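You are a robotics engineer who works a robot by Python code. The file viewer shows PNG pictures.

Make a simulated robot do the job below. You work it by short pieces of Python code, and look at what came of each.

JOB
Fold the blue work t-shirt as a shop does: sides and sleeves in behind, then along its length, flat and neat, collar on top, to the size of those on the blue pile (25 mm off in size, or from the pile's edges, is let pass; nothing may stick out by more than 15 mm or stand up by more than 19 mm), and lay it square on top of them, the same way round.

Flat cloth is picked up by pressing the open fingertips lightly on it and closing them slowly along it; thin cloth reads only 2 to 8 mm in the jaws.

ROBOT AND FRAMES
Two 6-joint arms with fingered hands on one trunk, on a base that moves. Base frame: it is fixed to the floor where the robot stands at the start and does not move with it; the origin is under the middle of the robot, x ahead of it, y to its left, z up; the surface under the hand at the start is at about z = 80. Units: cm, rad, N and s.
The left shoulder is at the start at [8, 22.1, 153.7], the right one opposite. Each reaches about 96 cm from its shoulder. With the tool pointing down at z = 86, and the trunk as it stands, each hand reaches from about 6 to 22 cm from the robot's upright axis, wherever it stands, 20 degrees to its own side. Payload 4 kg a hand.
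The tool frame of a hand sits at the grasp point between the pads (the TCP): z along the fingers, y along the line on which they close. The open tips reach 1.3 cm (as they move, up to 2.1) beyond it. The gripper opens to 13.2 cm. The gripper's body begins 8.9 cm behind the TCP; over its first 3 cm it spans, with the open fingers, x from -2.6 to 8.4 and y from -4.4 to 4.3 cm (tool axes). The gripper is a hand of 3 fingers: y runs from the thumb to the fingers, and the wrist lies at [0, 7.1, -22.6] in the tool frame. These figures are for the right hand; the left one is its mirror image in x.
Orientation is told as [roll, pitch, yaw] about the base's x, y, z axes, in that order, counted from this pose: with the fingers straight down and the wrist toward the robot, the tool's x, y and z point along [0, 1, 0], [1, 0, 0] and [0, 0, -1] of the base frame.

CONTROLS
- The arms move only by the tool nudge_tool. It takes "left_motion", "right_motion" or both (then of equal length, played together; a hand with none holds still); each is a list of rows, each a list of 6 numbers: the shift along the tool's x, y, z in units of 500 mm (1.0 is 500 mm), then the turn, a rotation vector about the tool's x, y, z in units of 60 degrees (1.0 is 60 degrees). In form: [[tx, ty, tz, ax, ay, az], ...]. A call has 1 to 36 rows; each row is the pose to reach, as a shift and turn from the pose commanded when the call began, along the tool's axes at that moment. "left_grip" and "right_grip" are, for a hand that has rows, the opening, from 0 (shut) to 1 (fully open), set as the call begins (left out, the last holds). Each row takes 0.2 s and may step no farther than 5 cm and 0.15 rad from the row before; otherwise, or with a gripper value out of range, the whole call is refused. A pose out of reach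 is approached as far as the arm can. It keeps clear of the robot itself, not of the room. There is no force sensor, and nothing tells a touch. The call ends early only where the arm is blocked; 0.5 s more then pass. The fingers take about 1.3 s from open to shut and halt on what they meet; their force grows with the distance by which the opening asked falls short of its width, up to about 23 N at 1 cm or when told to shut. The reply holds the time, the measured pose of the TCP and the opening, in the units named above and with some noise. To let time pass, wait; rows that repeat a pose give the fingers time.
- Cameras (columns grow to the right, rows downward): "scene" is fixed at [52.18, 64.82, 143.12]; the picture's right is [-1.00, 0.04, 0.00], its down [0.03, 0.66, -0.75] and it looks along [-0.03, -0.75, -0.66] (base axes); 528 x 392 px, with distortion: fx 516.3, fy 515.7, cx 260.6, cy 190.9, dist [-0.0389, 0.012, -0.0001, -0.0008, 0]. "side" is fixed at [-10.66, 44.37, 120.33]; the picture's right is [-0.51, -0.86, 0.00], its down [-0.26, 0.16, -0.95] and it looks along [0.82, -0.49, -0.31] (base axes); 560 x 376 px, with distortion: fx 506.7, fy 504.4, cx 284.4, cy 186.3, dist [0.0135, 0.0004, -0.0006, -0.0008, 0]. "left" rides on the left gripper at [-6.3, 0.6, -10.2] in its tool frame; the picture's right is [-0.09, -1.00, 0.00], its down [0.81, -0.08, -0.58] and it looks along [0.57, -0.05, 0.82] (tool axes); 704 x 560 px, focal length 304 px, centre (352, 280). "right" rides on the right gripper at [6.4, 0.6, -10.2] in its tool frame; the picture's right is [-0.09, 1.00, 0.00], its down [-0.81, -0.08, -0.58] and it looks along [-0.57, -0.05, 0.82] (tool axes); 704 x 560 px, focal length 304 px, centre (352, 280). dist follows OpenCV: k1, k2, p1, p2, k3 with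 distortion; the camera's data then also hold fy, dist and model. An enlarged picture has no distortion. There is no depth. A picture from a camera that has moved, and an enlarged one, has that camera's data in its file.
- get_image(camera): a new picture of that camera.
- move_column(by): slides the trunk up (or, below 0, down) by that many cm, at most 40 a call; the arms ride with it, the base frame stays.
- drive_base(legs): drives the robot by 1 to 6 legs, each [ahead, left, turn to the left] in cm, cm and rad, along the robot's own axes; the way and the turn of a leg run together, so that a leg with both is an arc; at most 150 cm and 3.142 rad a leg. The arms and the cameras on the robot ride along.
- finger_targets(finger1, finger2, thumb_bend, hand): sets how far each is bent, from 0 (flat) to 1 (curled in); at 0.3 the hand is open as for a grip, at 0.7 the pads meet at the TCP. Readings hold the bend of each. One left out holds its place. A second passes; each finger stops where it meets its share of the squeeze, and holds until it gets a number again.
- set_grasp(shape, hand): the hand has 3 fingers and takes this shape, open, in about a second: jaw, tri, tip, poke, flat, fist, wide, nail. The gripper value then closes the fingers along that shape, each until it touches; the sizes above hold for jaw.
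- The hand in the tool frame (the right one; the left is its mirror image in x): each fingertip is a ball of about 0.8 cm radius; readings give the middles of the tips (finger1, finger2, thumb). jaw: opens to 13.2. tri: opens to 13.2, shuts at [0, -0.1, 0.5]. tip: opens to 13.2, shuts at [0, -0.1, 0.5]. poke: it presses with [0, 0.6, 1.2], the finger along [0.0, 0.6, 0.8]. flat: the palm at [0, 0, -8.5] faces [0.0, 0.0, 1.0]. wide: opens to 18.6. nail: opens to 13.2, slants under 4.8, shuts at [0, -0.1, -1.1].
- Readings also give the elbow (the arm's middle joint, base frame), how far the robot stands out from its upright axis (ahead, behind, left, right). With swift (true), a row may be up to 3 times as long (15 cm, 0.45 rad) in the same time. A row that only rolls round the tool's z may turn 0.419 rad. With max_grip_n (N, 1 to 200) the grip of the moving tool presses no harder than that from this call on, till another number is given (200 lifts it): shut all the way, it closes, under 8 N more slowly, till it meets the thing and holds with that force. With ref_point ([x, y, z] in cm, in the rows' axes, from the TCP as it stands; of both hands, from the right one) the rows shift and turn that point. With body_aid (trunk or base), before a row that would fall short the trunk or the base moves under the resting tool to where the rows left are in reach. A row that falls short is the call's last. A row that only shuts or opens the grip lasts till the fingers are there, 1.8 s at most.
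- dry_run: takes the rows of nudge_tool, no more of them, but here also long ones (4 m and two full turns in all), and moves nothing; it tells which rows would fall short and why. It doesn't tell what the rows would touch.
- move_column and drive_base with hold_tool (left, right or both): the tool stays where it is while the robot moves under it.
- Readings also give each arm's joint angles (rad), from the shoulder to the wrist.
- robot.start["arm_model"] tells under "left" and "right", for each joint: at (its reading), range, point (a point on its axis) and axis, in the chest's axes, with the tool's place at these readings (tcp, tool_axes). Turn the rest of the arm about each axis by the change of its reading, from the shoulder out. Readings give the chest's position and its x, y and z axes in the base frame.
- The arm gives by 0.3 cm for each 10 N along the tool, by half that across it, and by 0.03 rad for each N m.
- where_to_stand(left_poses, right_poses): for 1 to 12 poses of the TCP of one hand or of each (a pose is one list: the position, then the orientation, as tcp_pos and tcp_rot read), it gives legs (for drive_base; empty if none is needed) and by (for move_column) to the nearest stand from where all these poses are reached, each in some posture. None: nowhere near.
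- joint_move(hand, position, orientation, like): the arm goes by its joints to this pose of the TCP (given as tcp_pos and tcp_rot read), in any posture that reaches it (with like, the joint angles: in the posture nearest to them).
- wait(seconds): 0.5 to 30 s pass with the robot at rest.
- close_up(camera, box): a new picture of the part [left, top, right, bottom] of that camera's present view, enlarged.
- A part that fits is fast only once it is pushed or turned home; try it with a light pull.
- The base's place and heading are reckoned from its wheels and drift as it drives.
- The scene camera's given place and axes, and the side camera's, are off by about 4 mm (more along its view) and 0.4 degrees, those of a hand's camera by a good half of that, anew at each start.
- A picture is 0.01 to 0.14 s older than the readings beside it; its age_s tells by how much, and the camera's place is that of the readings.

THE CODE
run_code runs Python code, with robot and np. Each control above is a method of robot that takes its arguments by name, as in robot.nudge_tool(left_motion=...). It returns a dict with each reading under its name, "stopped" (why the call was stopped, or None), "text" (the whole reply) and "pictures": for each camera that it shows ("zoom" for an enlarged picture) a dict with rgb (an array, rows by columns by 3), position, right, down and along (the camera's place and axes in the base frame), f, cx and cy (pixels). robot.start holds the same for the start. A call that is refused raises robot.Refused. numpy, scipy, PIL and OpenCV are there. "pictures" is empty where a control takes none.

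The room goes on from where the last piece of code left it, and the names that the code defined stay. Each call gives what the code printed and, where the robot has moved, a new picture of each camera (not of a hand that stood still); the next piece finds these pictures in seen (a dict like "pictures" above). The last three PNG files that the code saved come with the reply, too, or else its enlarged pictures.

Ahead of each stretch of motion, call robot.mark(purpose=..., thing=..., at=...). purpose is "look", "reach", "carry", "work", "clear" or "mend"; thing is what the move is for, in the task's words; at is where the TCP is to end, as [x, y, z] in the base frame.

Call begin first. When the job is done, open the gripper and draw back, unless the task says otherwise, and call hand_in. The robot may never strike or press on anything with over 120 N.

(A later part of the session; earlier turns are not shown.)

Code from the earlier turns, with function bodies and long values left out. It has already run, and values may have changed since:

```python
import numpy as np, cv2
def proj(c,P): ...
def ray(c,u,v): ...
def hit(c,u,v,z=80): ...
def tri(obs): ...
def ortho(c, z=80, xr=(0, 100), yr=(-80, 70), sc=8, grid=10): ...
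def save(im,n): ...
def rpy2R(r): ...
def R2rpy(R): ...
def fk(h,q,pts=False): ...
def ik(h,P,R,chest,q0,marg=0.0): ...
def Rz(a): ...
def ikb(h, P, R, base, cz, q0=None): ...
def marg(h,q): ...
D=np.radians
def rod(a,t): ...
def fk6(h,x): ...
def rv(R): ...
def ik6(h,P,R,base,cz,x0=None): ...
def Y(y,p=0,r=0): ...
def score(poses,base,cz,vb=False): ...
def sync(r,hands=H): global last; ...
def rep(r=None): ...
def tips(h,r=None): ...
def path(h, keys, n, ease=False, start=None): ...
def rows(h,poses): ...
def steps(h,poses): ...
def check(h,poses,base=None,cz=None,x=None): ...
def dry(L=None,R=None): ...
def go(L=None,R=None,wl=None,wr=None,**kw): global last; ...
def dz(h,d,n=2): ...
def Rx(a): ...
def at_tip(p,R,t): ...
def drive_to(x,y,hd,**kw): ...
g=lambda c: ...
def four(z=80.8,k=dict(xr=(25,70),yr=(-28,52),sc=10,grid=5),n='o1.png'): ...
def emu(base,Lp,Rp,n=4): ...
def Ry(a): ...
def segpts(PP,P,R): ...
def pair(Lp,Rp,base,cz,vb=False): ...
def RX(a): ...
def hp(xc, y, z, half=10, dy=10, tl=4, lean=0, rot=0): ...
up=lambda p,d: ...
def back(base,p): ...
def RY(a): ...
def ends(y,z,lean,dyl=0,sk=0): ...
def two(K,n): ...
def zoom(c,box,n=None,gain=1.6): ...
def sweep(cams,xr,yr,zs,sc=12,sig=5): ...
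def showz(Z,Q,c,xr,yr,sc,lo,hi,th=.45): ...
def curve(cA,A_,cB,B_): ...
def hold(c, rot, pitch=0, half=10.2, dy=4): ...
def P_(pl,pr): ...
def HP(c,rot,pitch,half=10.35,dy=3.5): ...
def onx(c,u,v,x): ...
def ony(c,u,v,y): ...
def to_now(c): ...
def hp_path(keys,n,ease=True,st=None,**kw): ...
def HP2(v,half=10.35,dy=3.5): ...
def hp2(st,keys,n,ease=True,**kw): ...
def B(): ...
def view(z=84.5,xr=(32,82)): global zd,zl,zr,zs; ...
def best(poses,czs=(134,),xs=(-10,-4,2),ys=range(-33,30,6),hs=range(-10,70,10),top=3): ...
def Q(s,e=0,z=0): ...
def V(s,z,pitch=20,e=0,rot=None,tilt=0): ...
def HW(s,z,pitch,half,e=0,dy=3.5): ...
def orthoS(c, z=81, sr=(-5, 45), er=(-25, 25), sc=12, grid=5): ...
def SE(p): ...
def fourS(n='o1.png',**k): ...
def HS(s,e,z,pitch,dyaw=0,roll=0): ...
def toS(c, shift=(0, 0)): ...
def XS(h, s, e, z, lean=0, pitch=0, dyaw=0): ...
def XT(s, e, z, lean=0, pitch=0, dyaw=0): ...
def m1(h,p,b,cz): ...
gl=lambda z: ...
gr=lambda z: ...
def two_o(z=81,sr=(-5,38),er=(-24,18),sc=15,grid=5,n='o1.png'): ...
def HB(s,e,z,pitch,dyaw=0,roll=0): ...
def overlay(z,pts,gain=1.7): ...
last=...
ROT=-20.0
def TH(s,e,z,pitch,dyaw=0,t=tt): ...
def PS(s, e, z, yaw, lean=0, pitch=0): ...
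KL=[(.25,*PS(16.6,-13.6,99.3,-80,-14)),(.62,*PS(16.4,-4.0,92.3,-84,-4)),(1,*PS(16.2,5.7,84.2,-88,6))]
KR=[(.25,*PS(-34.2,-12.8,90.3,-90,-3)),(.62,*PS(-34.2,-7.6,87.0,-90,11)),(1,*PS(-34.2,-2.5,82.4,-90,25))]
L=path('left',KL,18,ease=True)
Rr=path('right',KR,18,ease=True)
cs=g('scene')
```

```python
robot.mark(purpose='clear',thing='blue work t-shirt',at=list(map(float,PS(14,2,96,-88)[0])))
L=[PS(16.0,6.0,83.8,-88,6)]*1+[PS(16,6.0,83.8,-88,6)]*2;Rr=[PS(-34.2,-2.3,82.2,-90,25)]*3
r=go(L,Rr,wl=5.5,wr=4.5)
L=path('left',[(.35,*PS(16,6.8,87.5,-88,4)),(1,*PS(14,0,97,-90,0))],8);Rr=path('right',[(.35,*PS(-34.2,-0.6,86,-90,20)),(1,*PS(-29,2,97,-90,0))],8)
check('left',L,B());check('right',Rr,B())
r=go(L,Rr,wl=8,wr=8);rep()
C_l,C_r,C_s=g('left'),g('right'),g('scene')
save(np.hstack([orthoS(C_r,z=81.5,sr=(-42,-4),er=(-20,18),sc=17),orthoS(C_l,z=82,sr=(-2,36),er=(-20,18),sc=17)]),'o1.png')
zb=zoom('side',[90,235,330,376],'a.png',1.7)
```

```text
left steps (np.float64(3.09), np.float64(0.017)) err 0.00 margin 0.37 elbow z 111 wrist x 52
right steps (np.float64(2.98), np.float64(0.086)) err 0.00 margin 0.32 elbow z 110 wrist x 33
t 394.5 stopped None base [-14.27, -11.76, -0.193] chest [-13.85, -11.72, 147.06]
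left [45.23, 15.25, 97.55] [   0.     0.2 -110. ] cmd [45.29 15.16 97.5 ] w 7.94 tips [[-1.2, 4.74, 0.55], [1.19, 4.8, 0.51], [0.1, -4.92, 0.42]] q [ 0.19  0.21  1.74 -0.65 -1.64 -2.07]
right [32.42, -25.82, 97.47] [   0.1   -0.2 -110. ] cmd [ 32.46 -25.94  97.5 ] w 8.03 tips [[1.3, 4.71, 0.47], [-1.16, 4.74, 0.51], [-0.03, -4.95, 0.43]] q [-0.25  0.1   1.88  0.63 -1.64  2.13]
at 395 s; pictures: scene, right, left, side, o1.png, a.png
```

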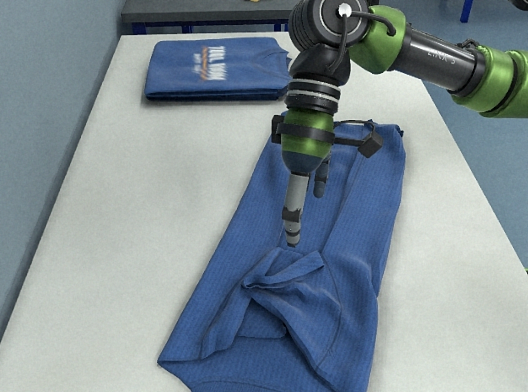

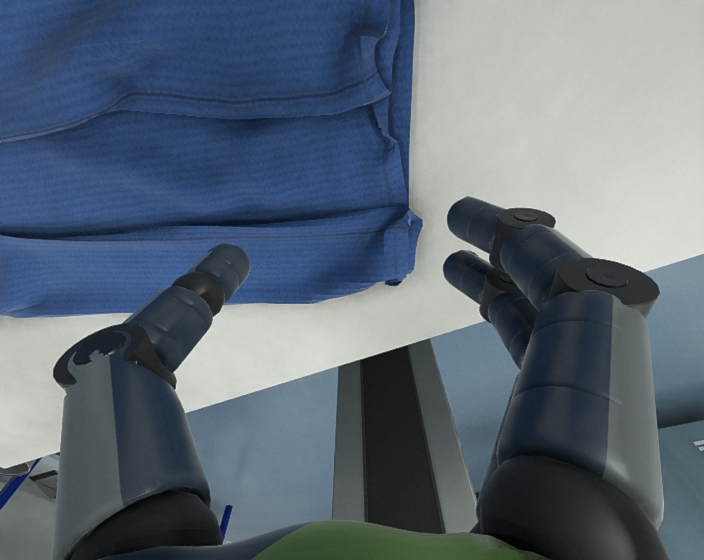

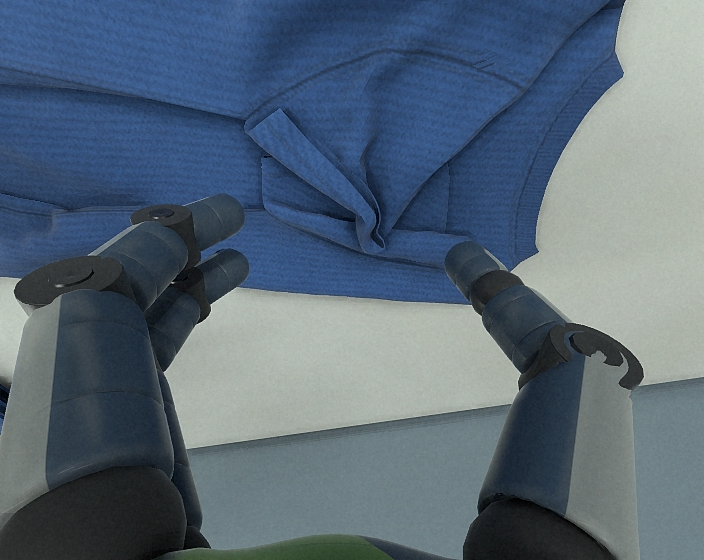

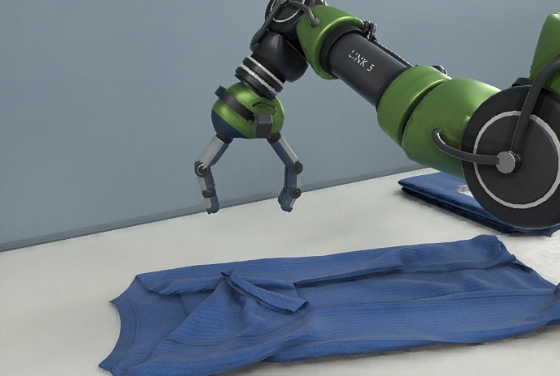

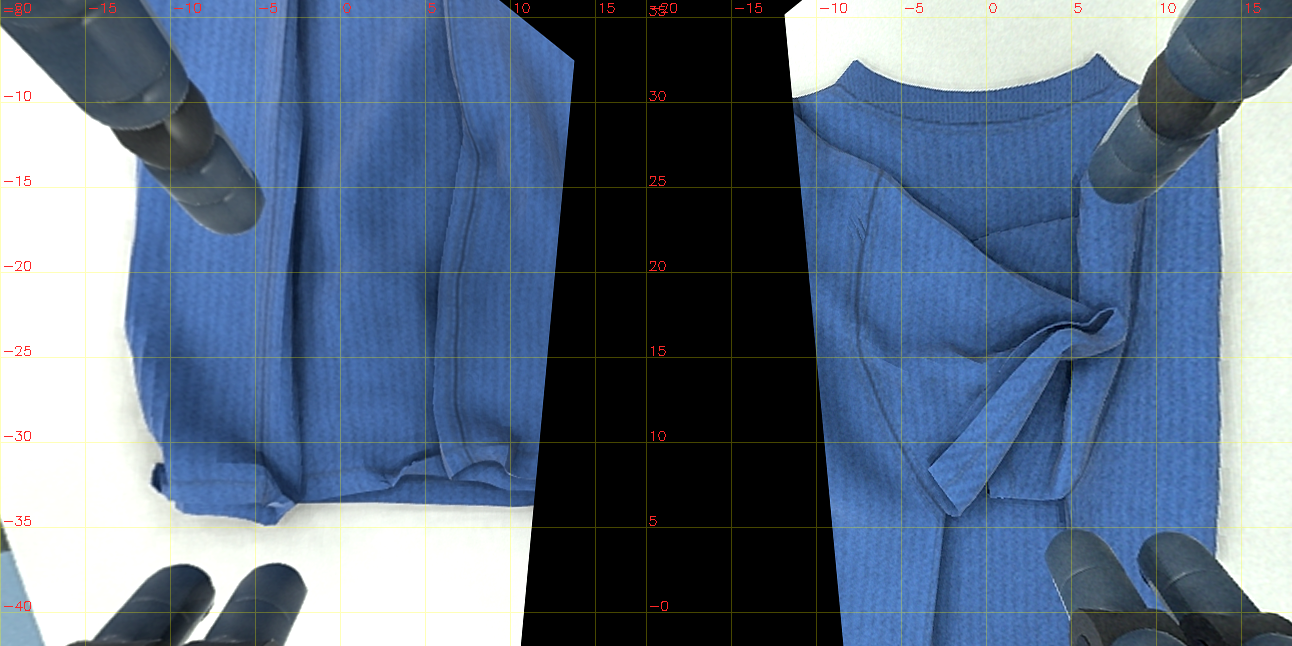

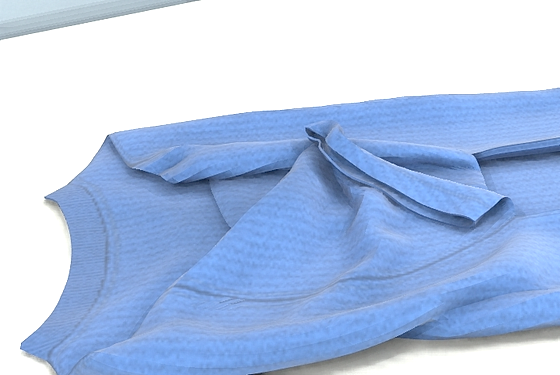

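```python
za=zoom('scene',[200,225,400,385],'b.png',1.7)
ZL=zoom('left',[220,60,460,280],'c.png',2.0)
save((255*(np.clip(zb['rgb']/255.*1.7,0,1))**.8).astype(np.uint8),'a.png')
```

```text
at 395 s; pictures: b.png, c.png, a.png
```

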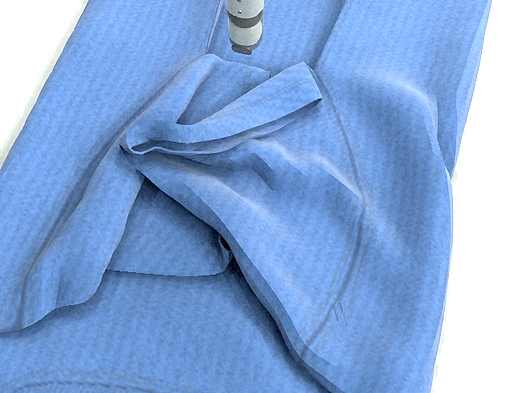

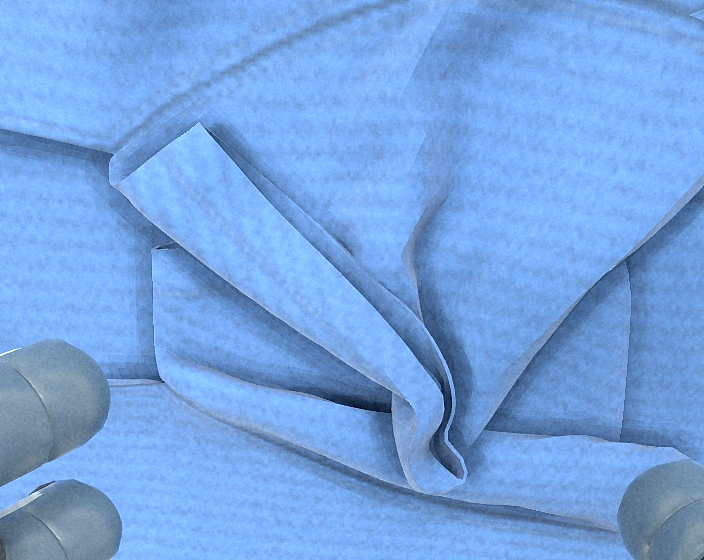

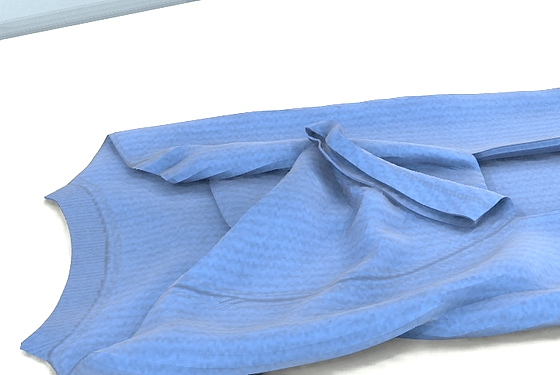

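```python
for n,a,b_,c_ in [('lower corner',(322,97),(476,221),(199,123)),('lower fold',(304,63),(508,197),(118,185)),('top corner',(129,150),(306,129),(466,478)),('far cuff low',(270,70),(487,186),(153,250)),('shoulder',(300,358),(170,288),None)]:
    p,e=tri([(za,*a),(zb,*b_)]);print(n,SE(p),np.round(e,2),SE(hit(ZL,*c_,p[2]-.5)) if c_ else '')
for pt in [(300,230),(390,330),(430,400)]:print(pt,SE(hit(ZL,*pt,83.2)))
```

```text
lower corner [ 9.9  -3.77 82.69] [0.31 0.31] [ 8.48 -3.42 82.19]
lower fold [ 7.61 -2.06 82.97] [0.36 0.36] [ 6.07 -1.61 82.47]
top corner [18.96  5.99 84.51] [0.32 0.32] [17.62  6.41 84.01]
far cuff low [ 8.48 -0.03 82.6 ] [0.41 0.41] [ 6.87  0.25 82.1 ]
shoulder [27.34 -6.41 82.13] [0.48 0.48] 
(300, 230) [11.55 -1.01 83.2 ]
(390, 330) [14.51  1.74 83.2 ]
(430, 400) [16.09  3.99 83.2 ]
at 395 s; pictures: none, as the robot has not moved
```

```python
def PT(s,e,z,yaw,tilt=0,lean=0):
    Rm=Rz(D(ROT))@Rz(D(yaw+90))@RX(tilt)@RY(lean)@Y(-90);return (at_tip(Q(s,e,z),Rm,(0,0,.5)),Rm)
n=np.array([-.68,.73]);m0=np.array([13.0,.7])
def pl(d,z,lean=0): return PT(*(m0+n*d),z,-133,8,lean)
L1=path('left',[(.6,*pl(-3.8,88,-6)),(1,*pl(-3.2,82.85,-10))],8)
L2=path('left',[(.4,*pl(.8,82.85,-10)),(.75,*pl(4.3,83.1,-10)),(1,*pl(7,83.3,-10))],10,start=L1[-1])
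L3=path('left',[(.3,*pl(7.5,86,-8)),(1,*PS(14,0,97,-100))],7,start=L2[-1])
check('left',L1+L2+L3,B())
for p in (L1[-1],L2[-1]):print([SE(p[0]+p[1]@np.array(t)) for t in [(-1.2,4.5,.5),(1.2,4.5,.5),(0,-4.6,.45)]])
robot.mark(purpose='mend',thing='blue work t-shirt',at=list(map(float,L2[-1][0])))
r=go(L1+L2,None,wl=7.5)
zoom('left',[150,60,560,400],'c.png',2.0);zb=zoom('side',[90,235,330,376],'a.png',1.7)
```

```text
left steps (np.float64(4.04), np.float64(0.246)) err 0.01 margin 0.22 elbow z 109 wrist x 42
[array([12.74, -5.52, 82.02]), array([11.09, -3.83, 82.43]), array([18.51,  1.46, 83.54])]
[array([ 5.81,  1.93, 82.47]), array([ 4.15,  3.62, 82.88]), array([11.57,  8.91, 83.99])]
Traceback (most recent call last):
  File "code198", line 11, in <module>
    r=go(L1+L2,None,wl=7.5)
  File "code8", line 45, in go
    r=robot.nudge_tool(**kw);last=r
Refused: row 1 steps farther than a row can; nothing moved
at 395 s; pictures: scene, side
```

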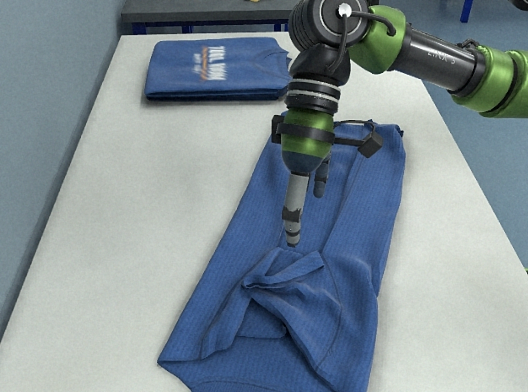

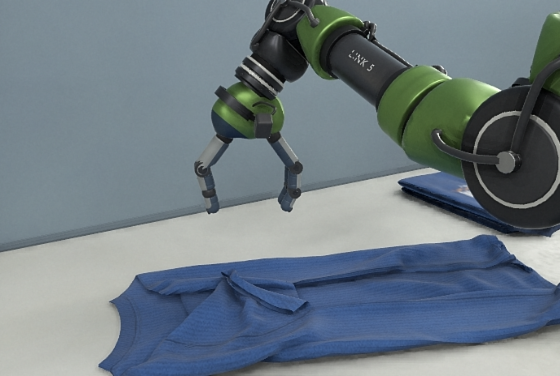

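```python
L1=path('left',[(.65,*pl(-3.6,87,0)),(1,*pl(-3.2,82.85,0))],12,ease=True)
L2=path('left',[(.4,*pl(.8,82.85,0)),(.75,*pl(4.3,83.05,0)),(1,*pl(7,83.25,0))],10,start=L1[-1])
check('left',L1+L2,B())
r=go(L1+L2,None,wl=7.5)
zoom('left',[150,60,560,400],'c.png',2.0);zb=zoom('side',[90,235,330,376],'a.png',1.7)
```

```text
left steps (np.float64(1.6), np.float64(0.14)) err 0.01 margin 0.32 elbow z 109 wrist x 42
at 400 s; pictures: scene, left, side, c.png, a.png
```

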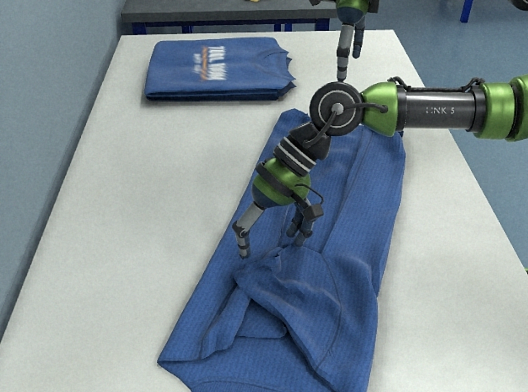

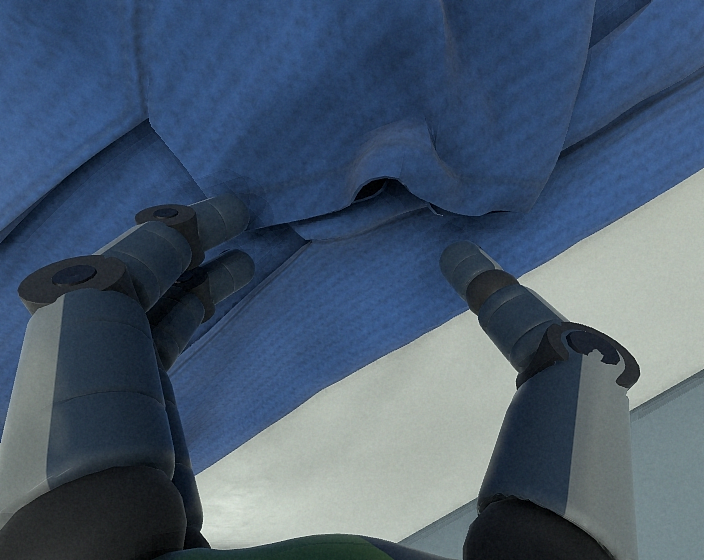

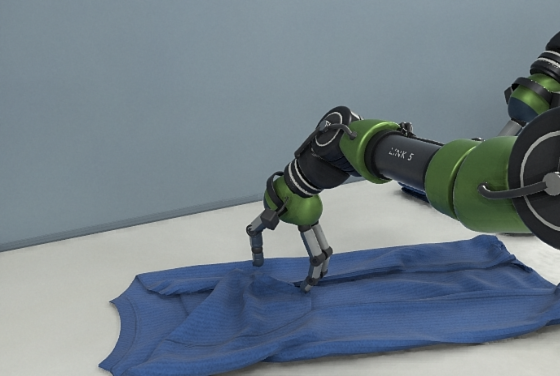

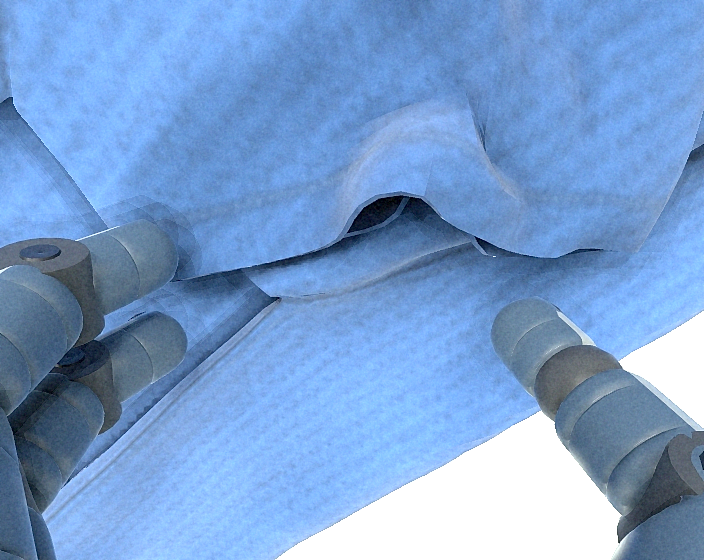

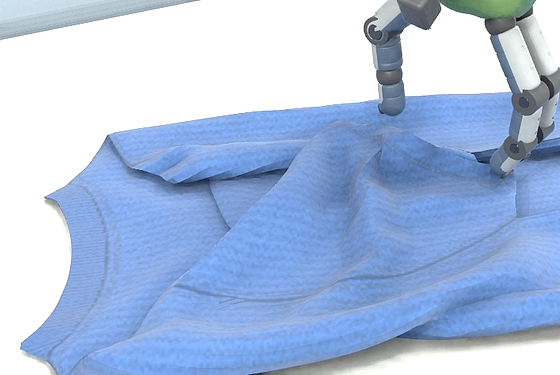

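```python
L3=path('left',[(.3,*pl(7.3,87,0)),(1,*PS(13,-3,99,-95))],10,ease=True)
check('left',L3,B())
robot.mark(purpose='clear',thing='blue work t-shirt',at=list(map(float,L3[-1][0])))
r=go(L3,None,wl=11)
C_l=g('left');C_s=g('scene')
save(orthoS(C_l,z=82,sr=(-6,36),er=(-20,18),sc=19),'o1.png')
zb=zoom('side',[90,235,370,376],'a.png',1.7);za=zoom('scene',[150,200,410,392],'b.png',1.7)
```

```text
left steps (np.float64(2.91), np.float64(0.142)) err 0.00 margin 0.35 elbow z 110 wrist x 40
at 402 s; pictures: scene, left, side, o1.png, a.png, b.png
```

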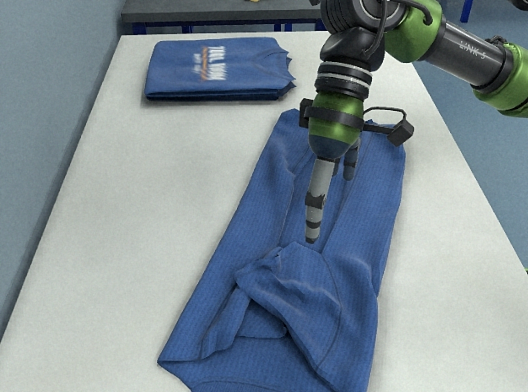

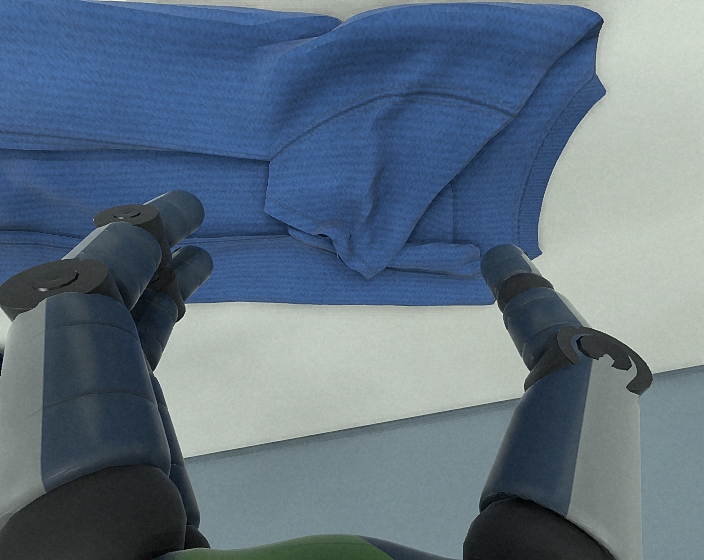

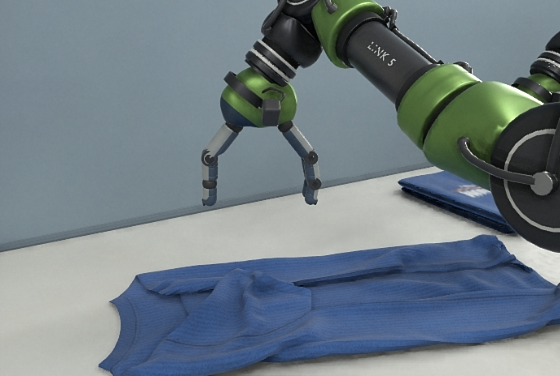

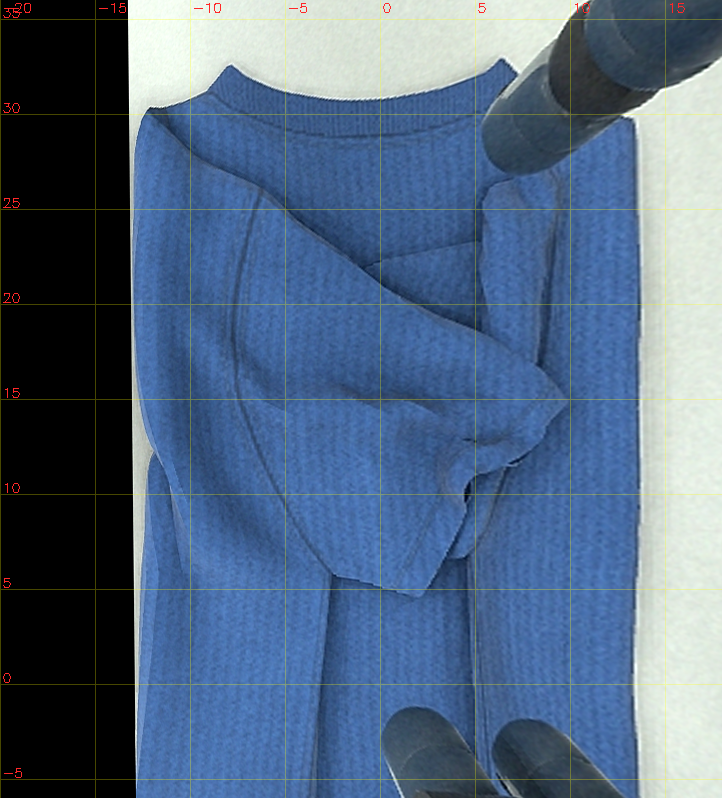

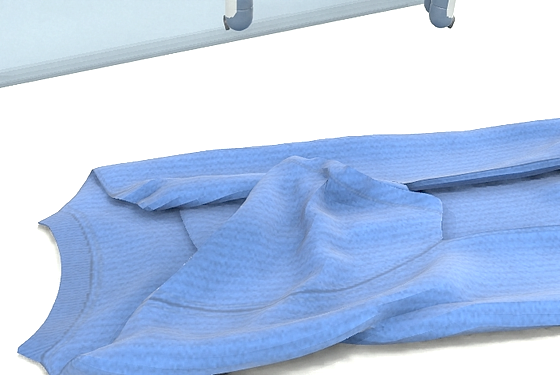

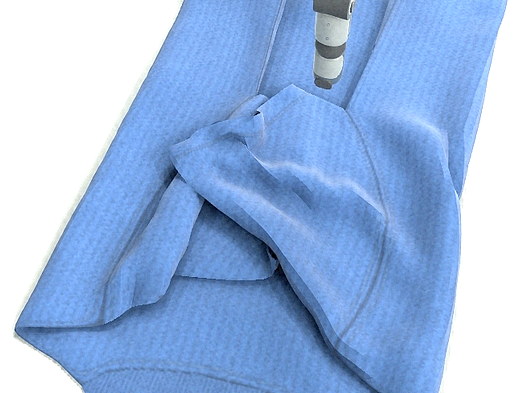

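```python
tp=PT(10.5,4.7,82.5,-123,8)
L=path('left',[(.7,*PT(10.6,4.4,87,-121,7)),(1,*tp)],11,ease=True)
check('left',L,B())
robot.mark(purpose='work',thing='blue work t-shirt',at=list(map(float,tp[0])))
r=go(L,None,wl=7.3);print([SE(t) for t in tips('left')])
r=go([PT(10.8,4.9,82.5,-123,8),PT(11.0,5.0,82.5,-123,8),PT(11.0,5.0,82.5,-123,8)],None,wl=11.0);print([SE(t) for t in tips('left')])
L=path('left',[(.4,*PT(11,4.6,87,-120,6)),(1,*PS(10,-8,92,-100))],7,ease=True);check('left',L,B())
r=go(L,None,wl=4)
C_l=g('left');C_s=g('scene')
save(orthoS(C_l,z=82,sr=(-6,36),er=(-20,18),sc=19),'o1.png')
zb=zoom('side',[90,235,370,376],'a.png',1.7);za=zoom('scene',[150,200,410,392],'b.png',1.7)
```

```text
left steps (np.float64(2.31), np.float64(0.082)) err 0.00 margin 0.41 elbow z 110 wrist x 41
[array([ 7.53,  1.23, 81.83]), array([ 6.29,  3.32, 81.98]), array([14.41,  7.09, 83.24])]
[array([ 6.54,  0.66, 81.75]), array([ 5.24,  2.63, 81.62]), array([16.41,  8.46, 83.58])]
left steps (np.float64(4.17), np.float64(0.107)) err 0.00 margin 0.53 elbow z 109 wrist x 41
at 408 s; pictures: scene, left, side, o1.png, a.png, b.png
```

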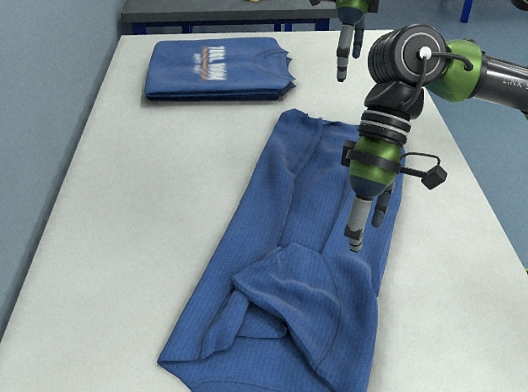

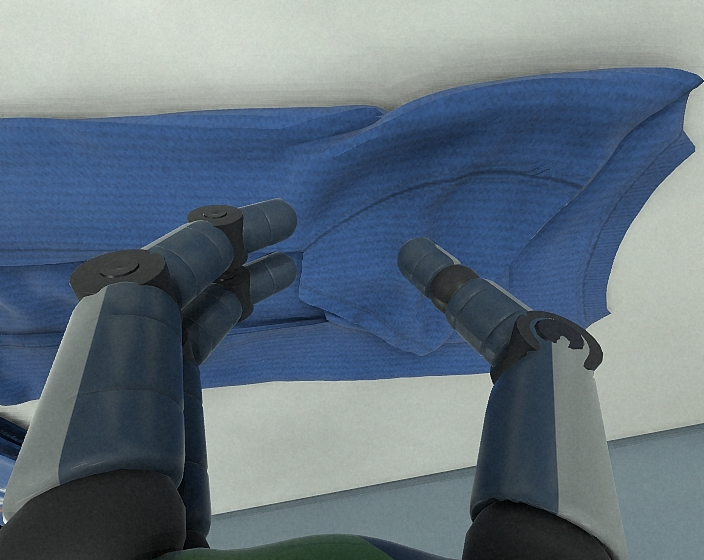

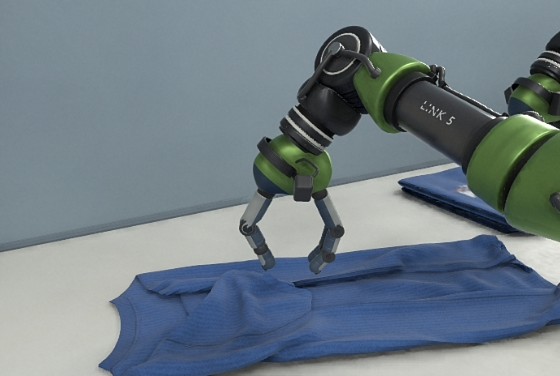

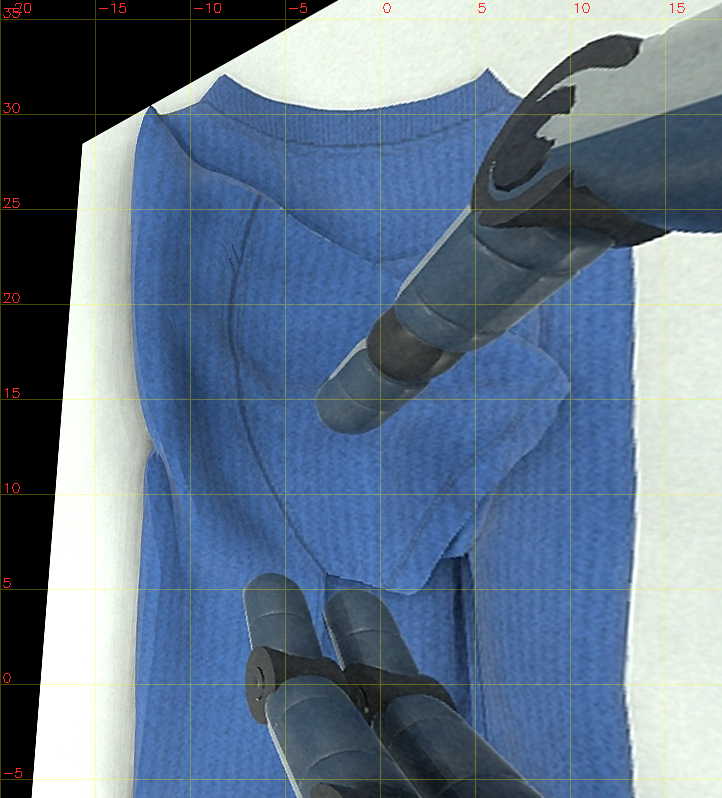

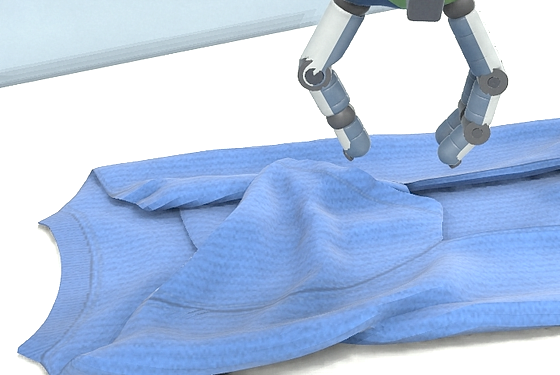

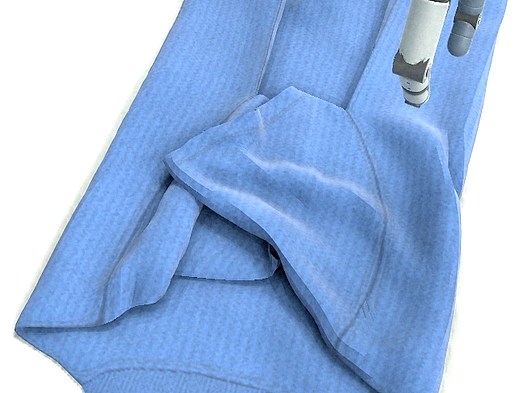

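```python
L=path('left',[(.55,*PS(9.8,-9.3,85,-95)),(1,*PS(9.8,-10.8,82.0,-95))],8)
L+=path('left',[(.4,*PS(9.6,-10.8,86,-95)),(1,*PS(5,-7,97,-100))],7,start=L[-1])
check('left',L,B())
robot.mark(purpose='work',thing='blue work t-shirt',at=list(map(float,L[7][0])))
r=go(L,None,wl=4.5)
C_l2=g('left');C_s=g('scene')
save(orthoS(C_l2,z=82,sr=(-16,36),er=(-20,18),sc=16),'o1.png')
zb=zoom('side',[90,235,370,376],'a.png',1.7);za=zoom('scene',[150,200,410,392],'b.png',1.7)
```

```text
left steps (np.float64(3.83), np.float64(0.032)) err 0.01 margin 0.33 elbow z 109 wrist x 33
at 412 s; pictures: scene, left, side, o1.png, a.png, b.png
```

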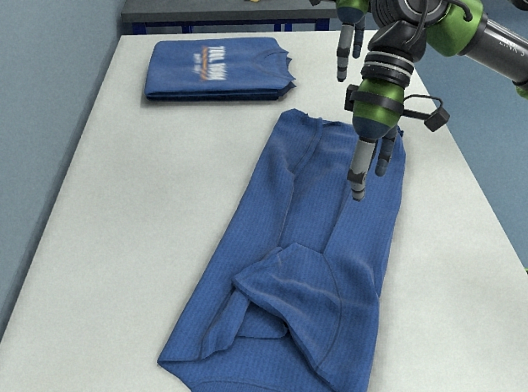

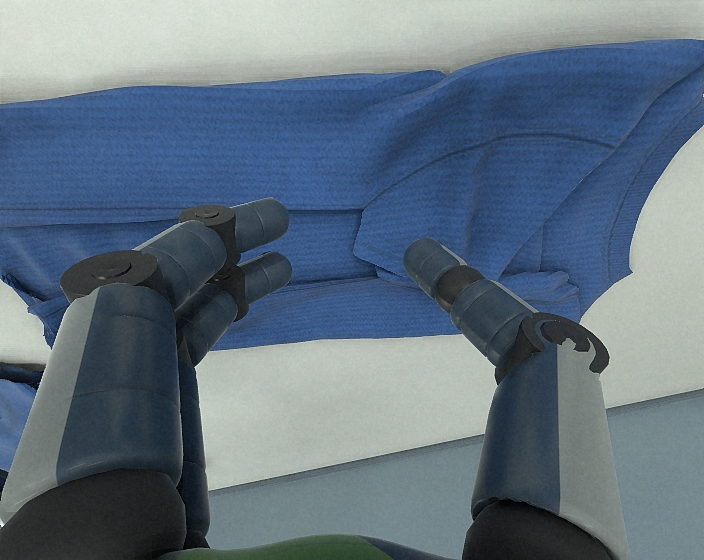

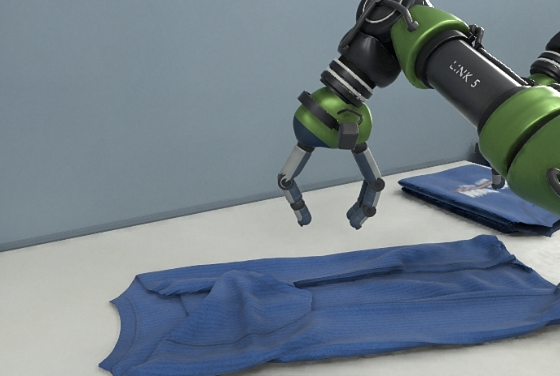

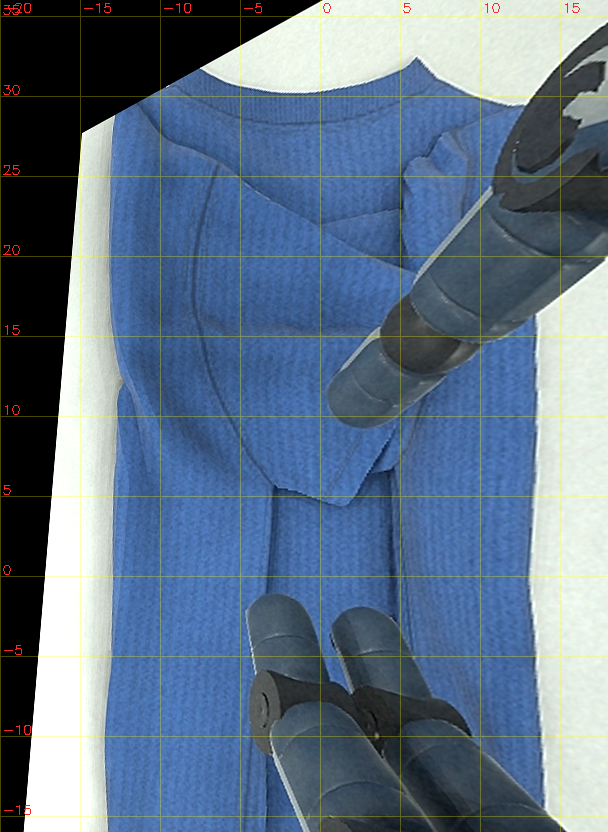

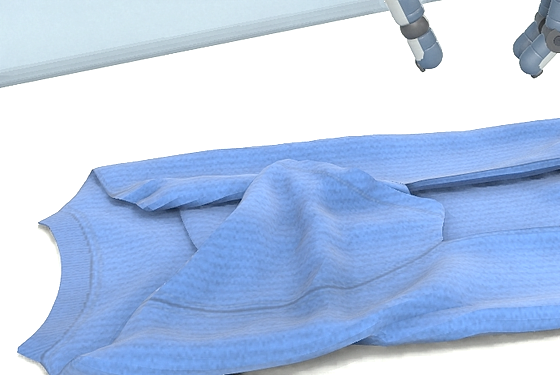

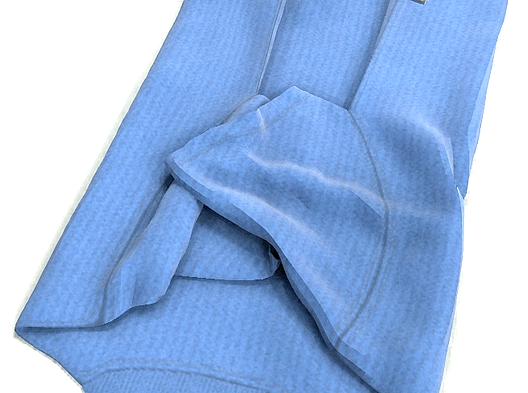

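```python
Z,Qq=sweep([toS(C_l),toS(C_l2)],(-6,34),(-16,16),np.arange(80,85.1,.15),sc=20,sig=9)
save(showz(Z,Qq,None,(-6,34),(-16,16),20,80,84.5,.4),'a.png')
for n,a,b_ in [('cuff top',(166,160),(268,166)),('far ridge low',(258,95),(408,185)),('sleeve low',(293,86),(443,203)),('underarm',(348,108),(441,240))]:
    p,e=tri([(za,*a),(zb,*b_)]);print(n,SE(p),np.round(e,2))
```

```text
cuff top [18.04  8.34 83.49] [0.19 0.19]
far ridge low [ 8.25  4.22 82.56] [0.38 0.38]
sleeve low [ 6.07  1.91 82.11] [0.36 0.36]
underarm [ 7.3  -2.88 82.18] [0.21 0.21]
at 412 s; pictures: a.png
```

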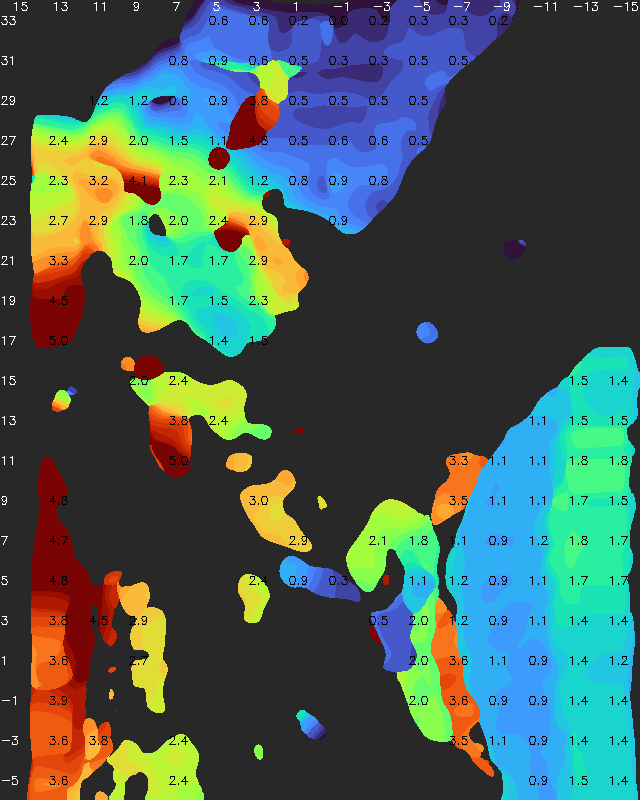

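```python
def HH(s,z,pitch,eL=-8.3,eR=11.3,ds=0,dy=3):
    return HB(s+ds,eL,z,pitch,-dy),HB(s-ds,eR,z,pitch,dy)
for b_ in [(-14,-33,20),(-10,-33,20),(-10,-33,10),(-6,-33,15),(-6,-33,25),(-14,-33,10),(-18,-33,15)]:
  for cz in (147,154):
    print(b_,cz,[np.round(pair(*HH(*p),b_,cz),2).tolist() for p in [(-33,81.3,10),(-33,90,5),(-18,97,10),(-2,111,10),(-2,111,0)]])
print()
for b_ in [(2,4,43),(0,0,40),(0,0,30),(2,8,35),(-4,0,30),(2,-6,40)]:
  for cz in (134,140,147):
    print(b_,cz,[np.round(pair(*HH(*p),b_,cz),2).tolist() for p in [(-2,111,20),(-2,111,5),(14,96,0),(28,84,-15),(28,84,-30),(28,82,-8)]])
```

```text
(-14, -33, 20) 147 [[0.26, 11.6], [0.12, 11.89], [0.24, 15.57], [0.24, 17.8], [0.14, 18.01]]
(-14, -33, 20) 154 [[0.42, 12.96], [0.26, 11.96], [0.37, 15.29], [0.39, 17.54], [0.3, 17.8]]
(-10, -33, 20) 147 [[0.2, 11.97], [0.06, 12.34], [0.21, 16.28], [0.22, 18.34], [0.11, 18.54]]
(-10, -33, 20) 154 [[0.36, 13.2], [0.21, 12.4], [0.34, 15.96], [0.37, 18.04], [0.27, 18.3]]
(-10, -33, 10) 147 [[0.15, 12.55], [0.01, 12.86], [0.18, 16.28], [0.2, 18.1], [0.08, 18.28]]
(-10, -33, 10) 154 [[0.3, 13.76], [0.16, 12.92], [0.31, 16.05], [0.37, 17.87], [0.27, 18.12]]
(-6, -33, 15) 147 [[0.11, 12.82], [-0.93, 13.22], [0.16, 16.85], [0.19, 18.77], [0.07, 18.96]]
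(-6, -33, 15) 154 [[0.27, 13.92], [0.12, 13.29], [0.29, 16.65], [0.33, 18.5], [0.26, 18.73]]
(-6, -33, 25) 147 [[0.17, 12.03], [0.03, 12.45], [0.19, 16.78], [0.21, 18.97], [0.09, 19.14]]
(-6, -33, 25) 154 [[0.33, 13.27], [0.18, 12.57], [0.32, 16.55], [0.34, 18.64], [0.27, 18.9]]
(-14, -33, 10) 147 [[0.21, 12.21], [0.07, 12.38], [0.22, 15.6], [0.22, 17.58], [0.11, 17.77]]
(-14, -33, 10) 154 [[0.36, 13.6], [0.21, 12.51], [0.35, 15.45], [0.37, 17.41], [0.28, 17.68]]
(-18, -33, 15) 147 [[0.29, 11.72], [0.14, 11.77], [0.26, 14.98], [0.26, 17.19], [0.16, 17.4]]
(-18, -33, 15) 154 [[0.46, 13.32], [0.29, 11.96], [0.39, 14.86], [0.4, 17.04], [0.31, 17.36]]

(2, 4, 43) 134 [[-8.95, 2.13], [-14.35, 3.24], [-1.68, 16.4], [0.32, 17.59], [0.26, 18.05], [0.4, 17.22]]
(2, 4, 43) 140 [[-8.47, 2.0], [-12.6, 3.66], [0.07, 15.12], [0.45, 17.42], [0.38, 17.99], [0.51, 17.08]]
(2, 4, 43) 147 [[-7.09, 2.13], [-9.45, 4.08], [0.22, 13.79], [0.5, 17.44], [0.41, 18.13], [0.59, 17.15]]
(0, 0, 40) 134 [[-7.49, 4.57], [-13.31, 8.02], [0.0, 17.03], [0.36, 17.92], [0.29, 18.34], [0.43, 17.63]]
(0, 0, 40) 140 [[-6.88, 4.77], [-11.38, 8.26], [0.12, 16.22], [0.42, 17.83], [0.36, 18.37], [0.48, 17.56]]
(0, 0, 40) 147 [[-5.38, 5.91], [-8.05, 9.27], [0.27, 15.19], [0.48, 17.94], [0.24, 18.74], [0.56, 17.71]]
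(0, 0, 30) 134 [[-9.25, 7.79], [-15.15, 11.61], [-2.06, 17.2], [0.31, 18.03], [0.23, 18.46], [0.4, 17.78]]
(0, 0, 30) 140 [[-9.11, 7.82], [-13.71, 11.59], [0.07, 16.58], [0.43, 18.01], [0.25, 18.66], [0.48, 17.78]]
(0, 0, 30) 147 [[-8.0, 9.24], [-10.67, 12.49], [0.22, 15.82], [0.45, 18.25], [-3.66, 19.42], [0.53, 18.04]]
(2, 8, 35) 134 [[-11.74, 2.85], [-16.61, 3.2], [-4.9, 15.74], [0.25, 17.2], [0.2, 17.7], [0.32, 16.82]]
(2, 8, 35) 140 [[-11.53, 2.54], [-15.2, 3.19], [-0.56, 14.53], [0.4, 17.02], [0.36, 17.63], [0.47, 16.67]]
(2, 8, 35) 147 [[-10.39, 1.65], [-12.35, 4.06], [0.13, 13.13], [0.55, 17.06], [0.45, 17.79], [0.63, 16.76]]
(-4, 0, 30) 134 [[-7.8, 9.31], [-13.47, 12.83], [-0.37, 16.75], [0.35, 17.57], [0.22, 18.15], [0.43, 17.32]]
(-4, 0, 30) 140 [[-7.2, 9.6], [-11.58, 13.24], [0.11, 15.97], [0.49, 17.63], [-25.13, 19.6], [0.56, 17.39]]
(-4, 0, 30) 147 [[-5.72, 10.59], [-8.29, 13.92], [0.25, 15.13], [0.01, 18.32], [-15.71, 19.6], [0.23, 17.92]]
(2, -6, 40) 134 [[-6.17, 7.62], [-12.87, 12.56], [0.04, 18.15], [0.3, 18.88], [0.26, 19.17], [0.33, 18.67]]
(2, -6, 40) 140 [[-5.55, 7.85], [-10.82, 12.46], [0.17, 17.58], [0.33, 18.85], [0.28, 19.22], [0.38, 18.65]]
(2, -6, 40) 147 [[-3.95, 9.32], [-7.17, 13.51], [0.33, 17.08], [0.39, 19.0], [-3.86, 19.6], [0.46, 18.82]]
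at 412 s; pictures: none, as the robot has not moved
```

```python
A_=(-12,-33,15)
cands=[(-2,111,20),(3,107,20),(8,102,15),(12,98,15),(16,94,10)]
print('A',[np.round(pair(*HH(*p),A_,147),2).tolist() for p in cands])
for b_ in [(2,-6,40),(2,-10,40),(3,-14,38),(3,-18,38),(3,-10,32),(3,-4,42)]:
  for cz in (140,147):
    print(b_,cz,[np.round(pair(*HH(*p),b_,cz),2).tolist() for p in cands[1:]+[(28,84,-15),(28,84,-28),(29,82,-8)]])
```

```text
A [[0.33, 17.71], [0.49, 17.83], [0.27, 18.3], [-30.53, 19.6], [-49.29, 19.6]]
(2, -6, 40) 140 [[-1.78, 13.31], [0.06, 16.44], [0.19, 16.49], [0.3, 17.05], [0.33, 18.85], [0.29, 19.18], [0.38, 18.73]]
(2, -6, 40) 147 [[0.02, 13.47], [0.16, 14.87], [0.3, 15.54], [0.43, 16.66], [0.39, 19.0], [-10.85, 19.6], [0.46, 18.92]]
(2, -10, 40) 140 [[0.01, 16.68], [0.12, 17.24], [0.25, 17.31], [0.36, 17.78], [0.3, 19.21], [-1.13, 19.6], [0.35, 19.17]]
(2, -10, 40) 147 [[0.08, 15.09], [0.23, 16.39], [0.37, 16.77], [0.5, 17.47], [0.27, 19.35], [-31.51, 19.6], [0.3, 19.31]]
(3, -14, 38) 140 [[0.04, 17.93], [0.16, 18.19], [0.31, 18.25], [0.34, 18.62], [0.26, 19.52], [-14.02, 19.6], [0.31, 19.48]]
(3, -14, 38) 147 [[0.13, 16.81], [0.28, 17.54], [0.43, 17.84], [0.42, 18.39], [-3.13, 19.6], [-41.43, 19.6], [-3.18, 19.6]]
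(3, -18, 38) 140 [[0.1, 18.62], [0.23, 18.83], [0.3, 18.88], [0.29, 19.14], [-10.79, 19.6], [-9.05, 19.6], [-2.67, 19.6]]
(3, -18, 38) 147 [[0.2, 17.74], [0.36, 18.32], [0.39, 18.56], [0.37, 19.0], [-12.95, 19.6], [-24.65, 19.6], [-12.56, 19.6]]
(3, -10, 32) 140 [[-2.02, 17.41], [0.06, 17.65], [0.21, 17.7], [0.33, 18.1], [0.3, 19.33], [-28.71, 19.6], [0.35, 19.28]]
(3, -10, 32) 147 [[0.01, 16.04], [0.17, 16.91], [0.33, 17.23], [0.47, 17.83], [-1.26, 19.52], [-15.71, 19.6], [-15.16, 19.6]]
(3, -4, 42) 140 [[-2.69, 10.71], [0.03, 15.76], [0.16, 15.86], [0.27, 16.7], [0.33, 18.7], [0.29, 19.08], [0.38, 18.55]]
(3, -4, 42) 147 [[-0.38, 12.4], [0.13, 13.92], [0.27, 14.71], [0.4, 16.18], [0.38, 18.78], [0.32, 19.21], [0.45, 18.68]]
at 412 s; pictures: none, as the robot has not moved
```

```python
last['robot x, y, heading'][:2]=last['chest position'][:2]
robot.mark(purpose='reach',thing='blue work t-shirt',at=list(map(float,HH(-32,90,10)[0][0])))
r=drive_to(*A_);rep()
pL,pR=HB(-30,-8.8,90,8,-3),HB(-33,11.8,90,12,3)
L=path('left',[(1,*pL)],12,ease=True);Rr=path('right',[(.7,*HB(-33,11.5,92,11,3)),(1,*pR)],12,ease=True)
check('left',L,B());check('right',Rr,B());print(pair(pL,pR,A_,147))
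print(dry(L,Rr)['text'])
```

```text
t 414.0 stopped None base [-12.59, -33.47, 0.249] chest [-12.02, -33.21, 147.06]
left [23.88, 6.83, 97.56] [  0.    0.  -94.8] cmd [23.88  6.83 97.56] w 4.47 tips [[-1.15, 3.08, 0.51], [1.26, 3.03, 0.51], [-0.06, -3.19, 0.42]] q [ 0.04 -0.06  2.06 -0.65 -1.68 -2.12]
right [35.86, -26.21, 97.5] [  0.    0.  -84.8] cmd [ 35.86 -26.21  97.5 ] w 8.03 tips [[1.3, 4.71, 0.47], [-1.16, 4.74, 0.51], [-0.03, -4.95, 0.43]] q [-0.25  0.1   1.88  0.63 -1.64  2.13]
left steps (np.float64(3.29), np.float64(0.037)) err 0.00 margin 0.10 elbow z 109 wrist x 23
right steps (np.float64(1.51), np.float64(0.074)) err 0.01 margin 0.41 elbow z 109 wrist x 37
(np.float64(0.09562903047450333), np.float64(15.522202148403162))
every row is in reach
left fingertips at the last pose, as now bent (base frame): [[19.6, -25.4, 89.5], [21.8, -26.3, 89.5], [23.1, -20.2, 90.5]]
right fingertips at the last pose, as now bent (base frame): [[40.1, -37.7, 89.0], [37.8, -37.1, 89.0], [41.7, -28.4, 91.1]]
at 414 s; pictures: scene, right, left, side
```

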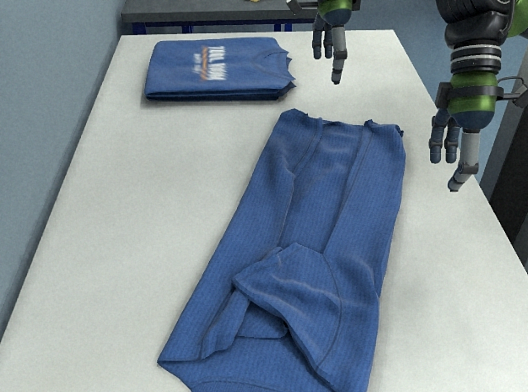

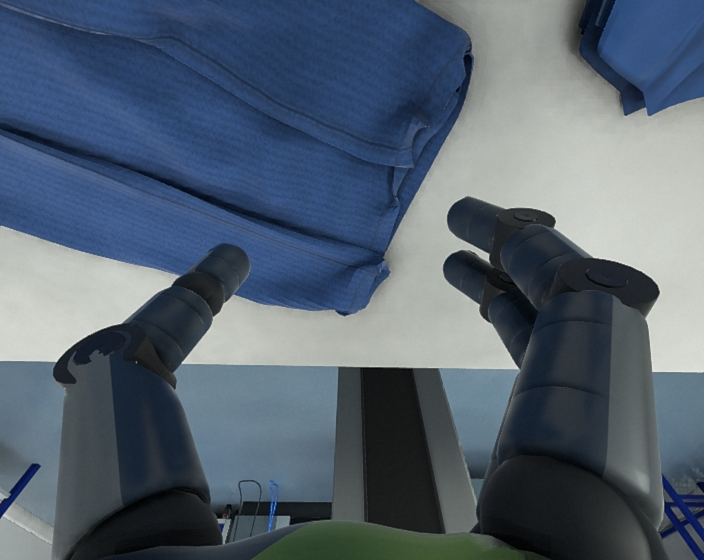

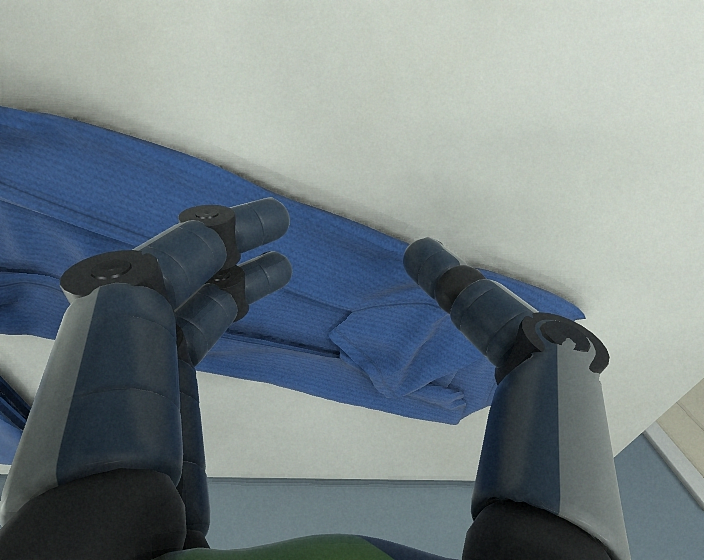

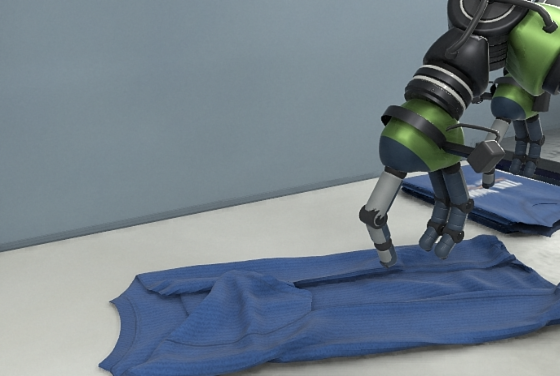

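```python
D_l0,D_r0=g('left'),g('right')
r=go(L,Rr,wl=7,wr=7);rep()
D_l,D_r=g('left'),g('right')
two_o(z=81.2,sr=(-42,-18),er=(-18,20),sc=19)
save(orthoS(D_l0,z=81,sr=(-10,38),er=(-20,20),sc=16),'a.png')
zoom('left',[200,100,520,420],'b.png',1.9);
```

```text
t 417.7 stopped None base [-12.59, -33.47, 0.251] chest [-12.09, -33.18, 147.06]
left [21.83, -23.12, 90.48] [  -0.6    7.9 -113. ] cmd [ 21.95 -23.25  90.5 ] w 6.95 tips [[-1.16, 4.18, 0.48], [1.25, 4.29, 0.53], [0.03, -4.41, 0.4]] q [-0.93 -0.06  1.81 -0.85 -1.91 -1.52]
right [40.28, -33.13, 90.5] [   0.7   11.8 -106.8] cmd [ 40.27 -33.14  90.49] w 6.97 tips [[1.19, 4.22, 0.47], [-1.2, 4.36, 0.48], [-0.03, -4.36, 0.49]] q [ 0.01 -0.04  1.77  0.79 -1.27  2.03]
at 418 s; pictures: scene, right, left, side, o1.png, a.png, b.png
```

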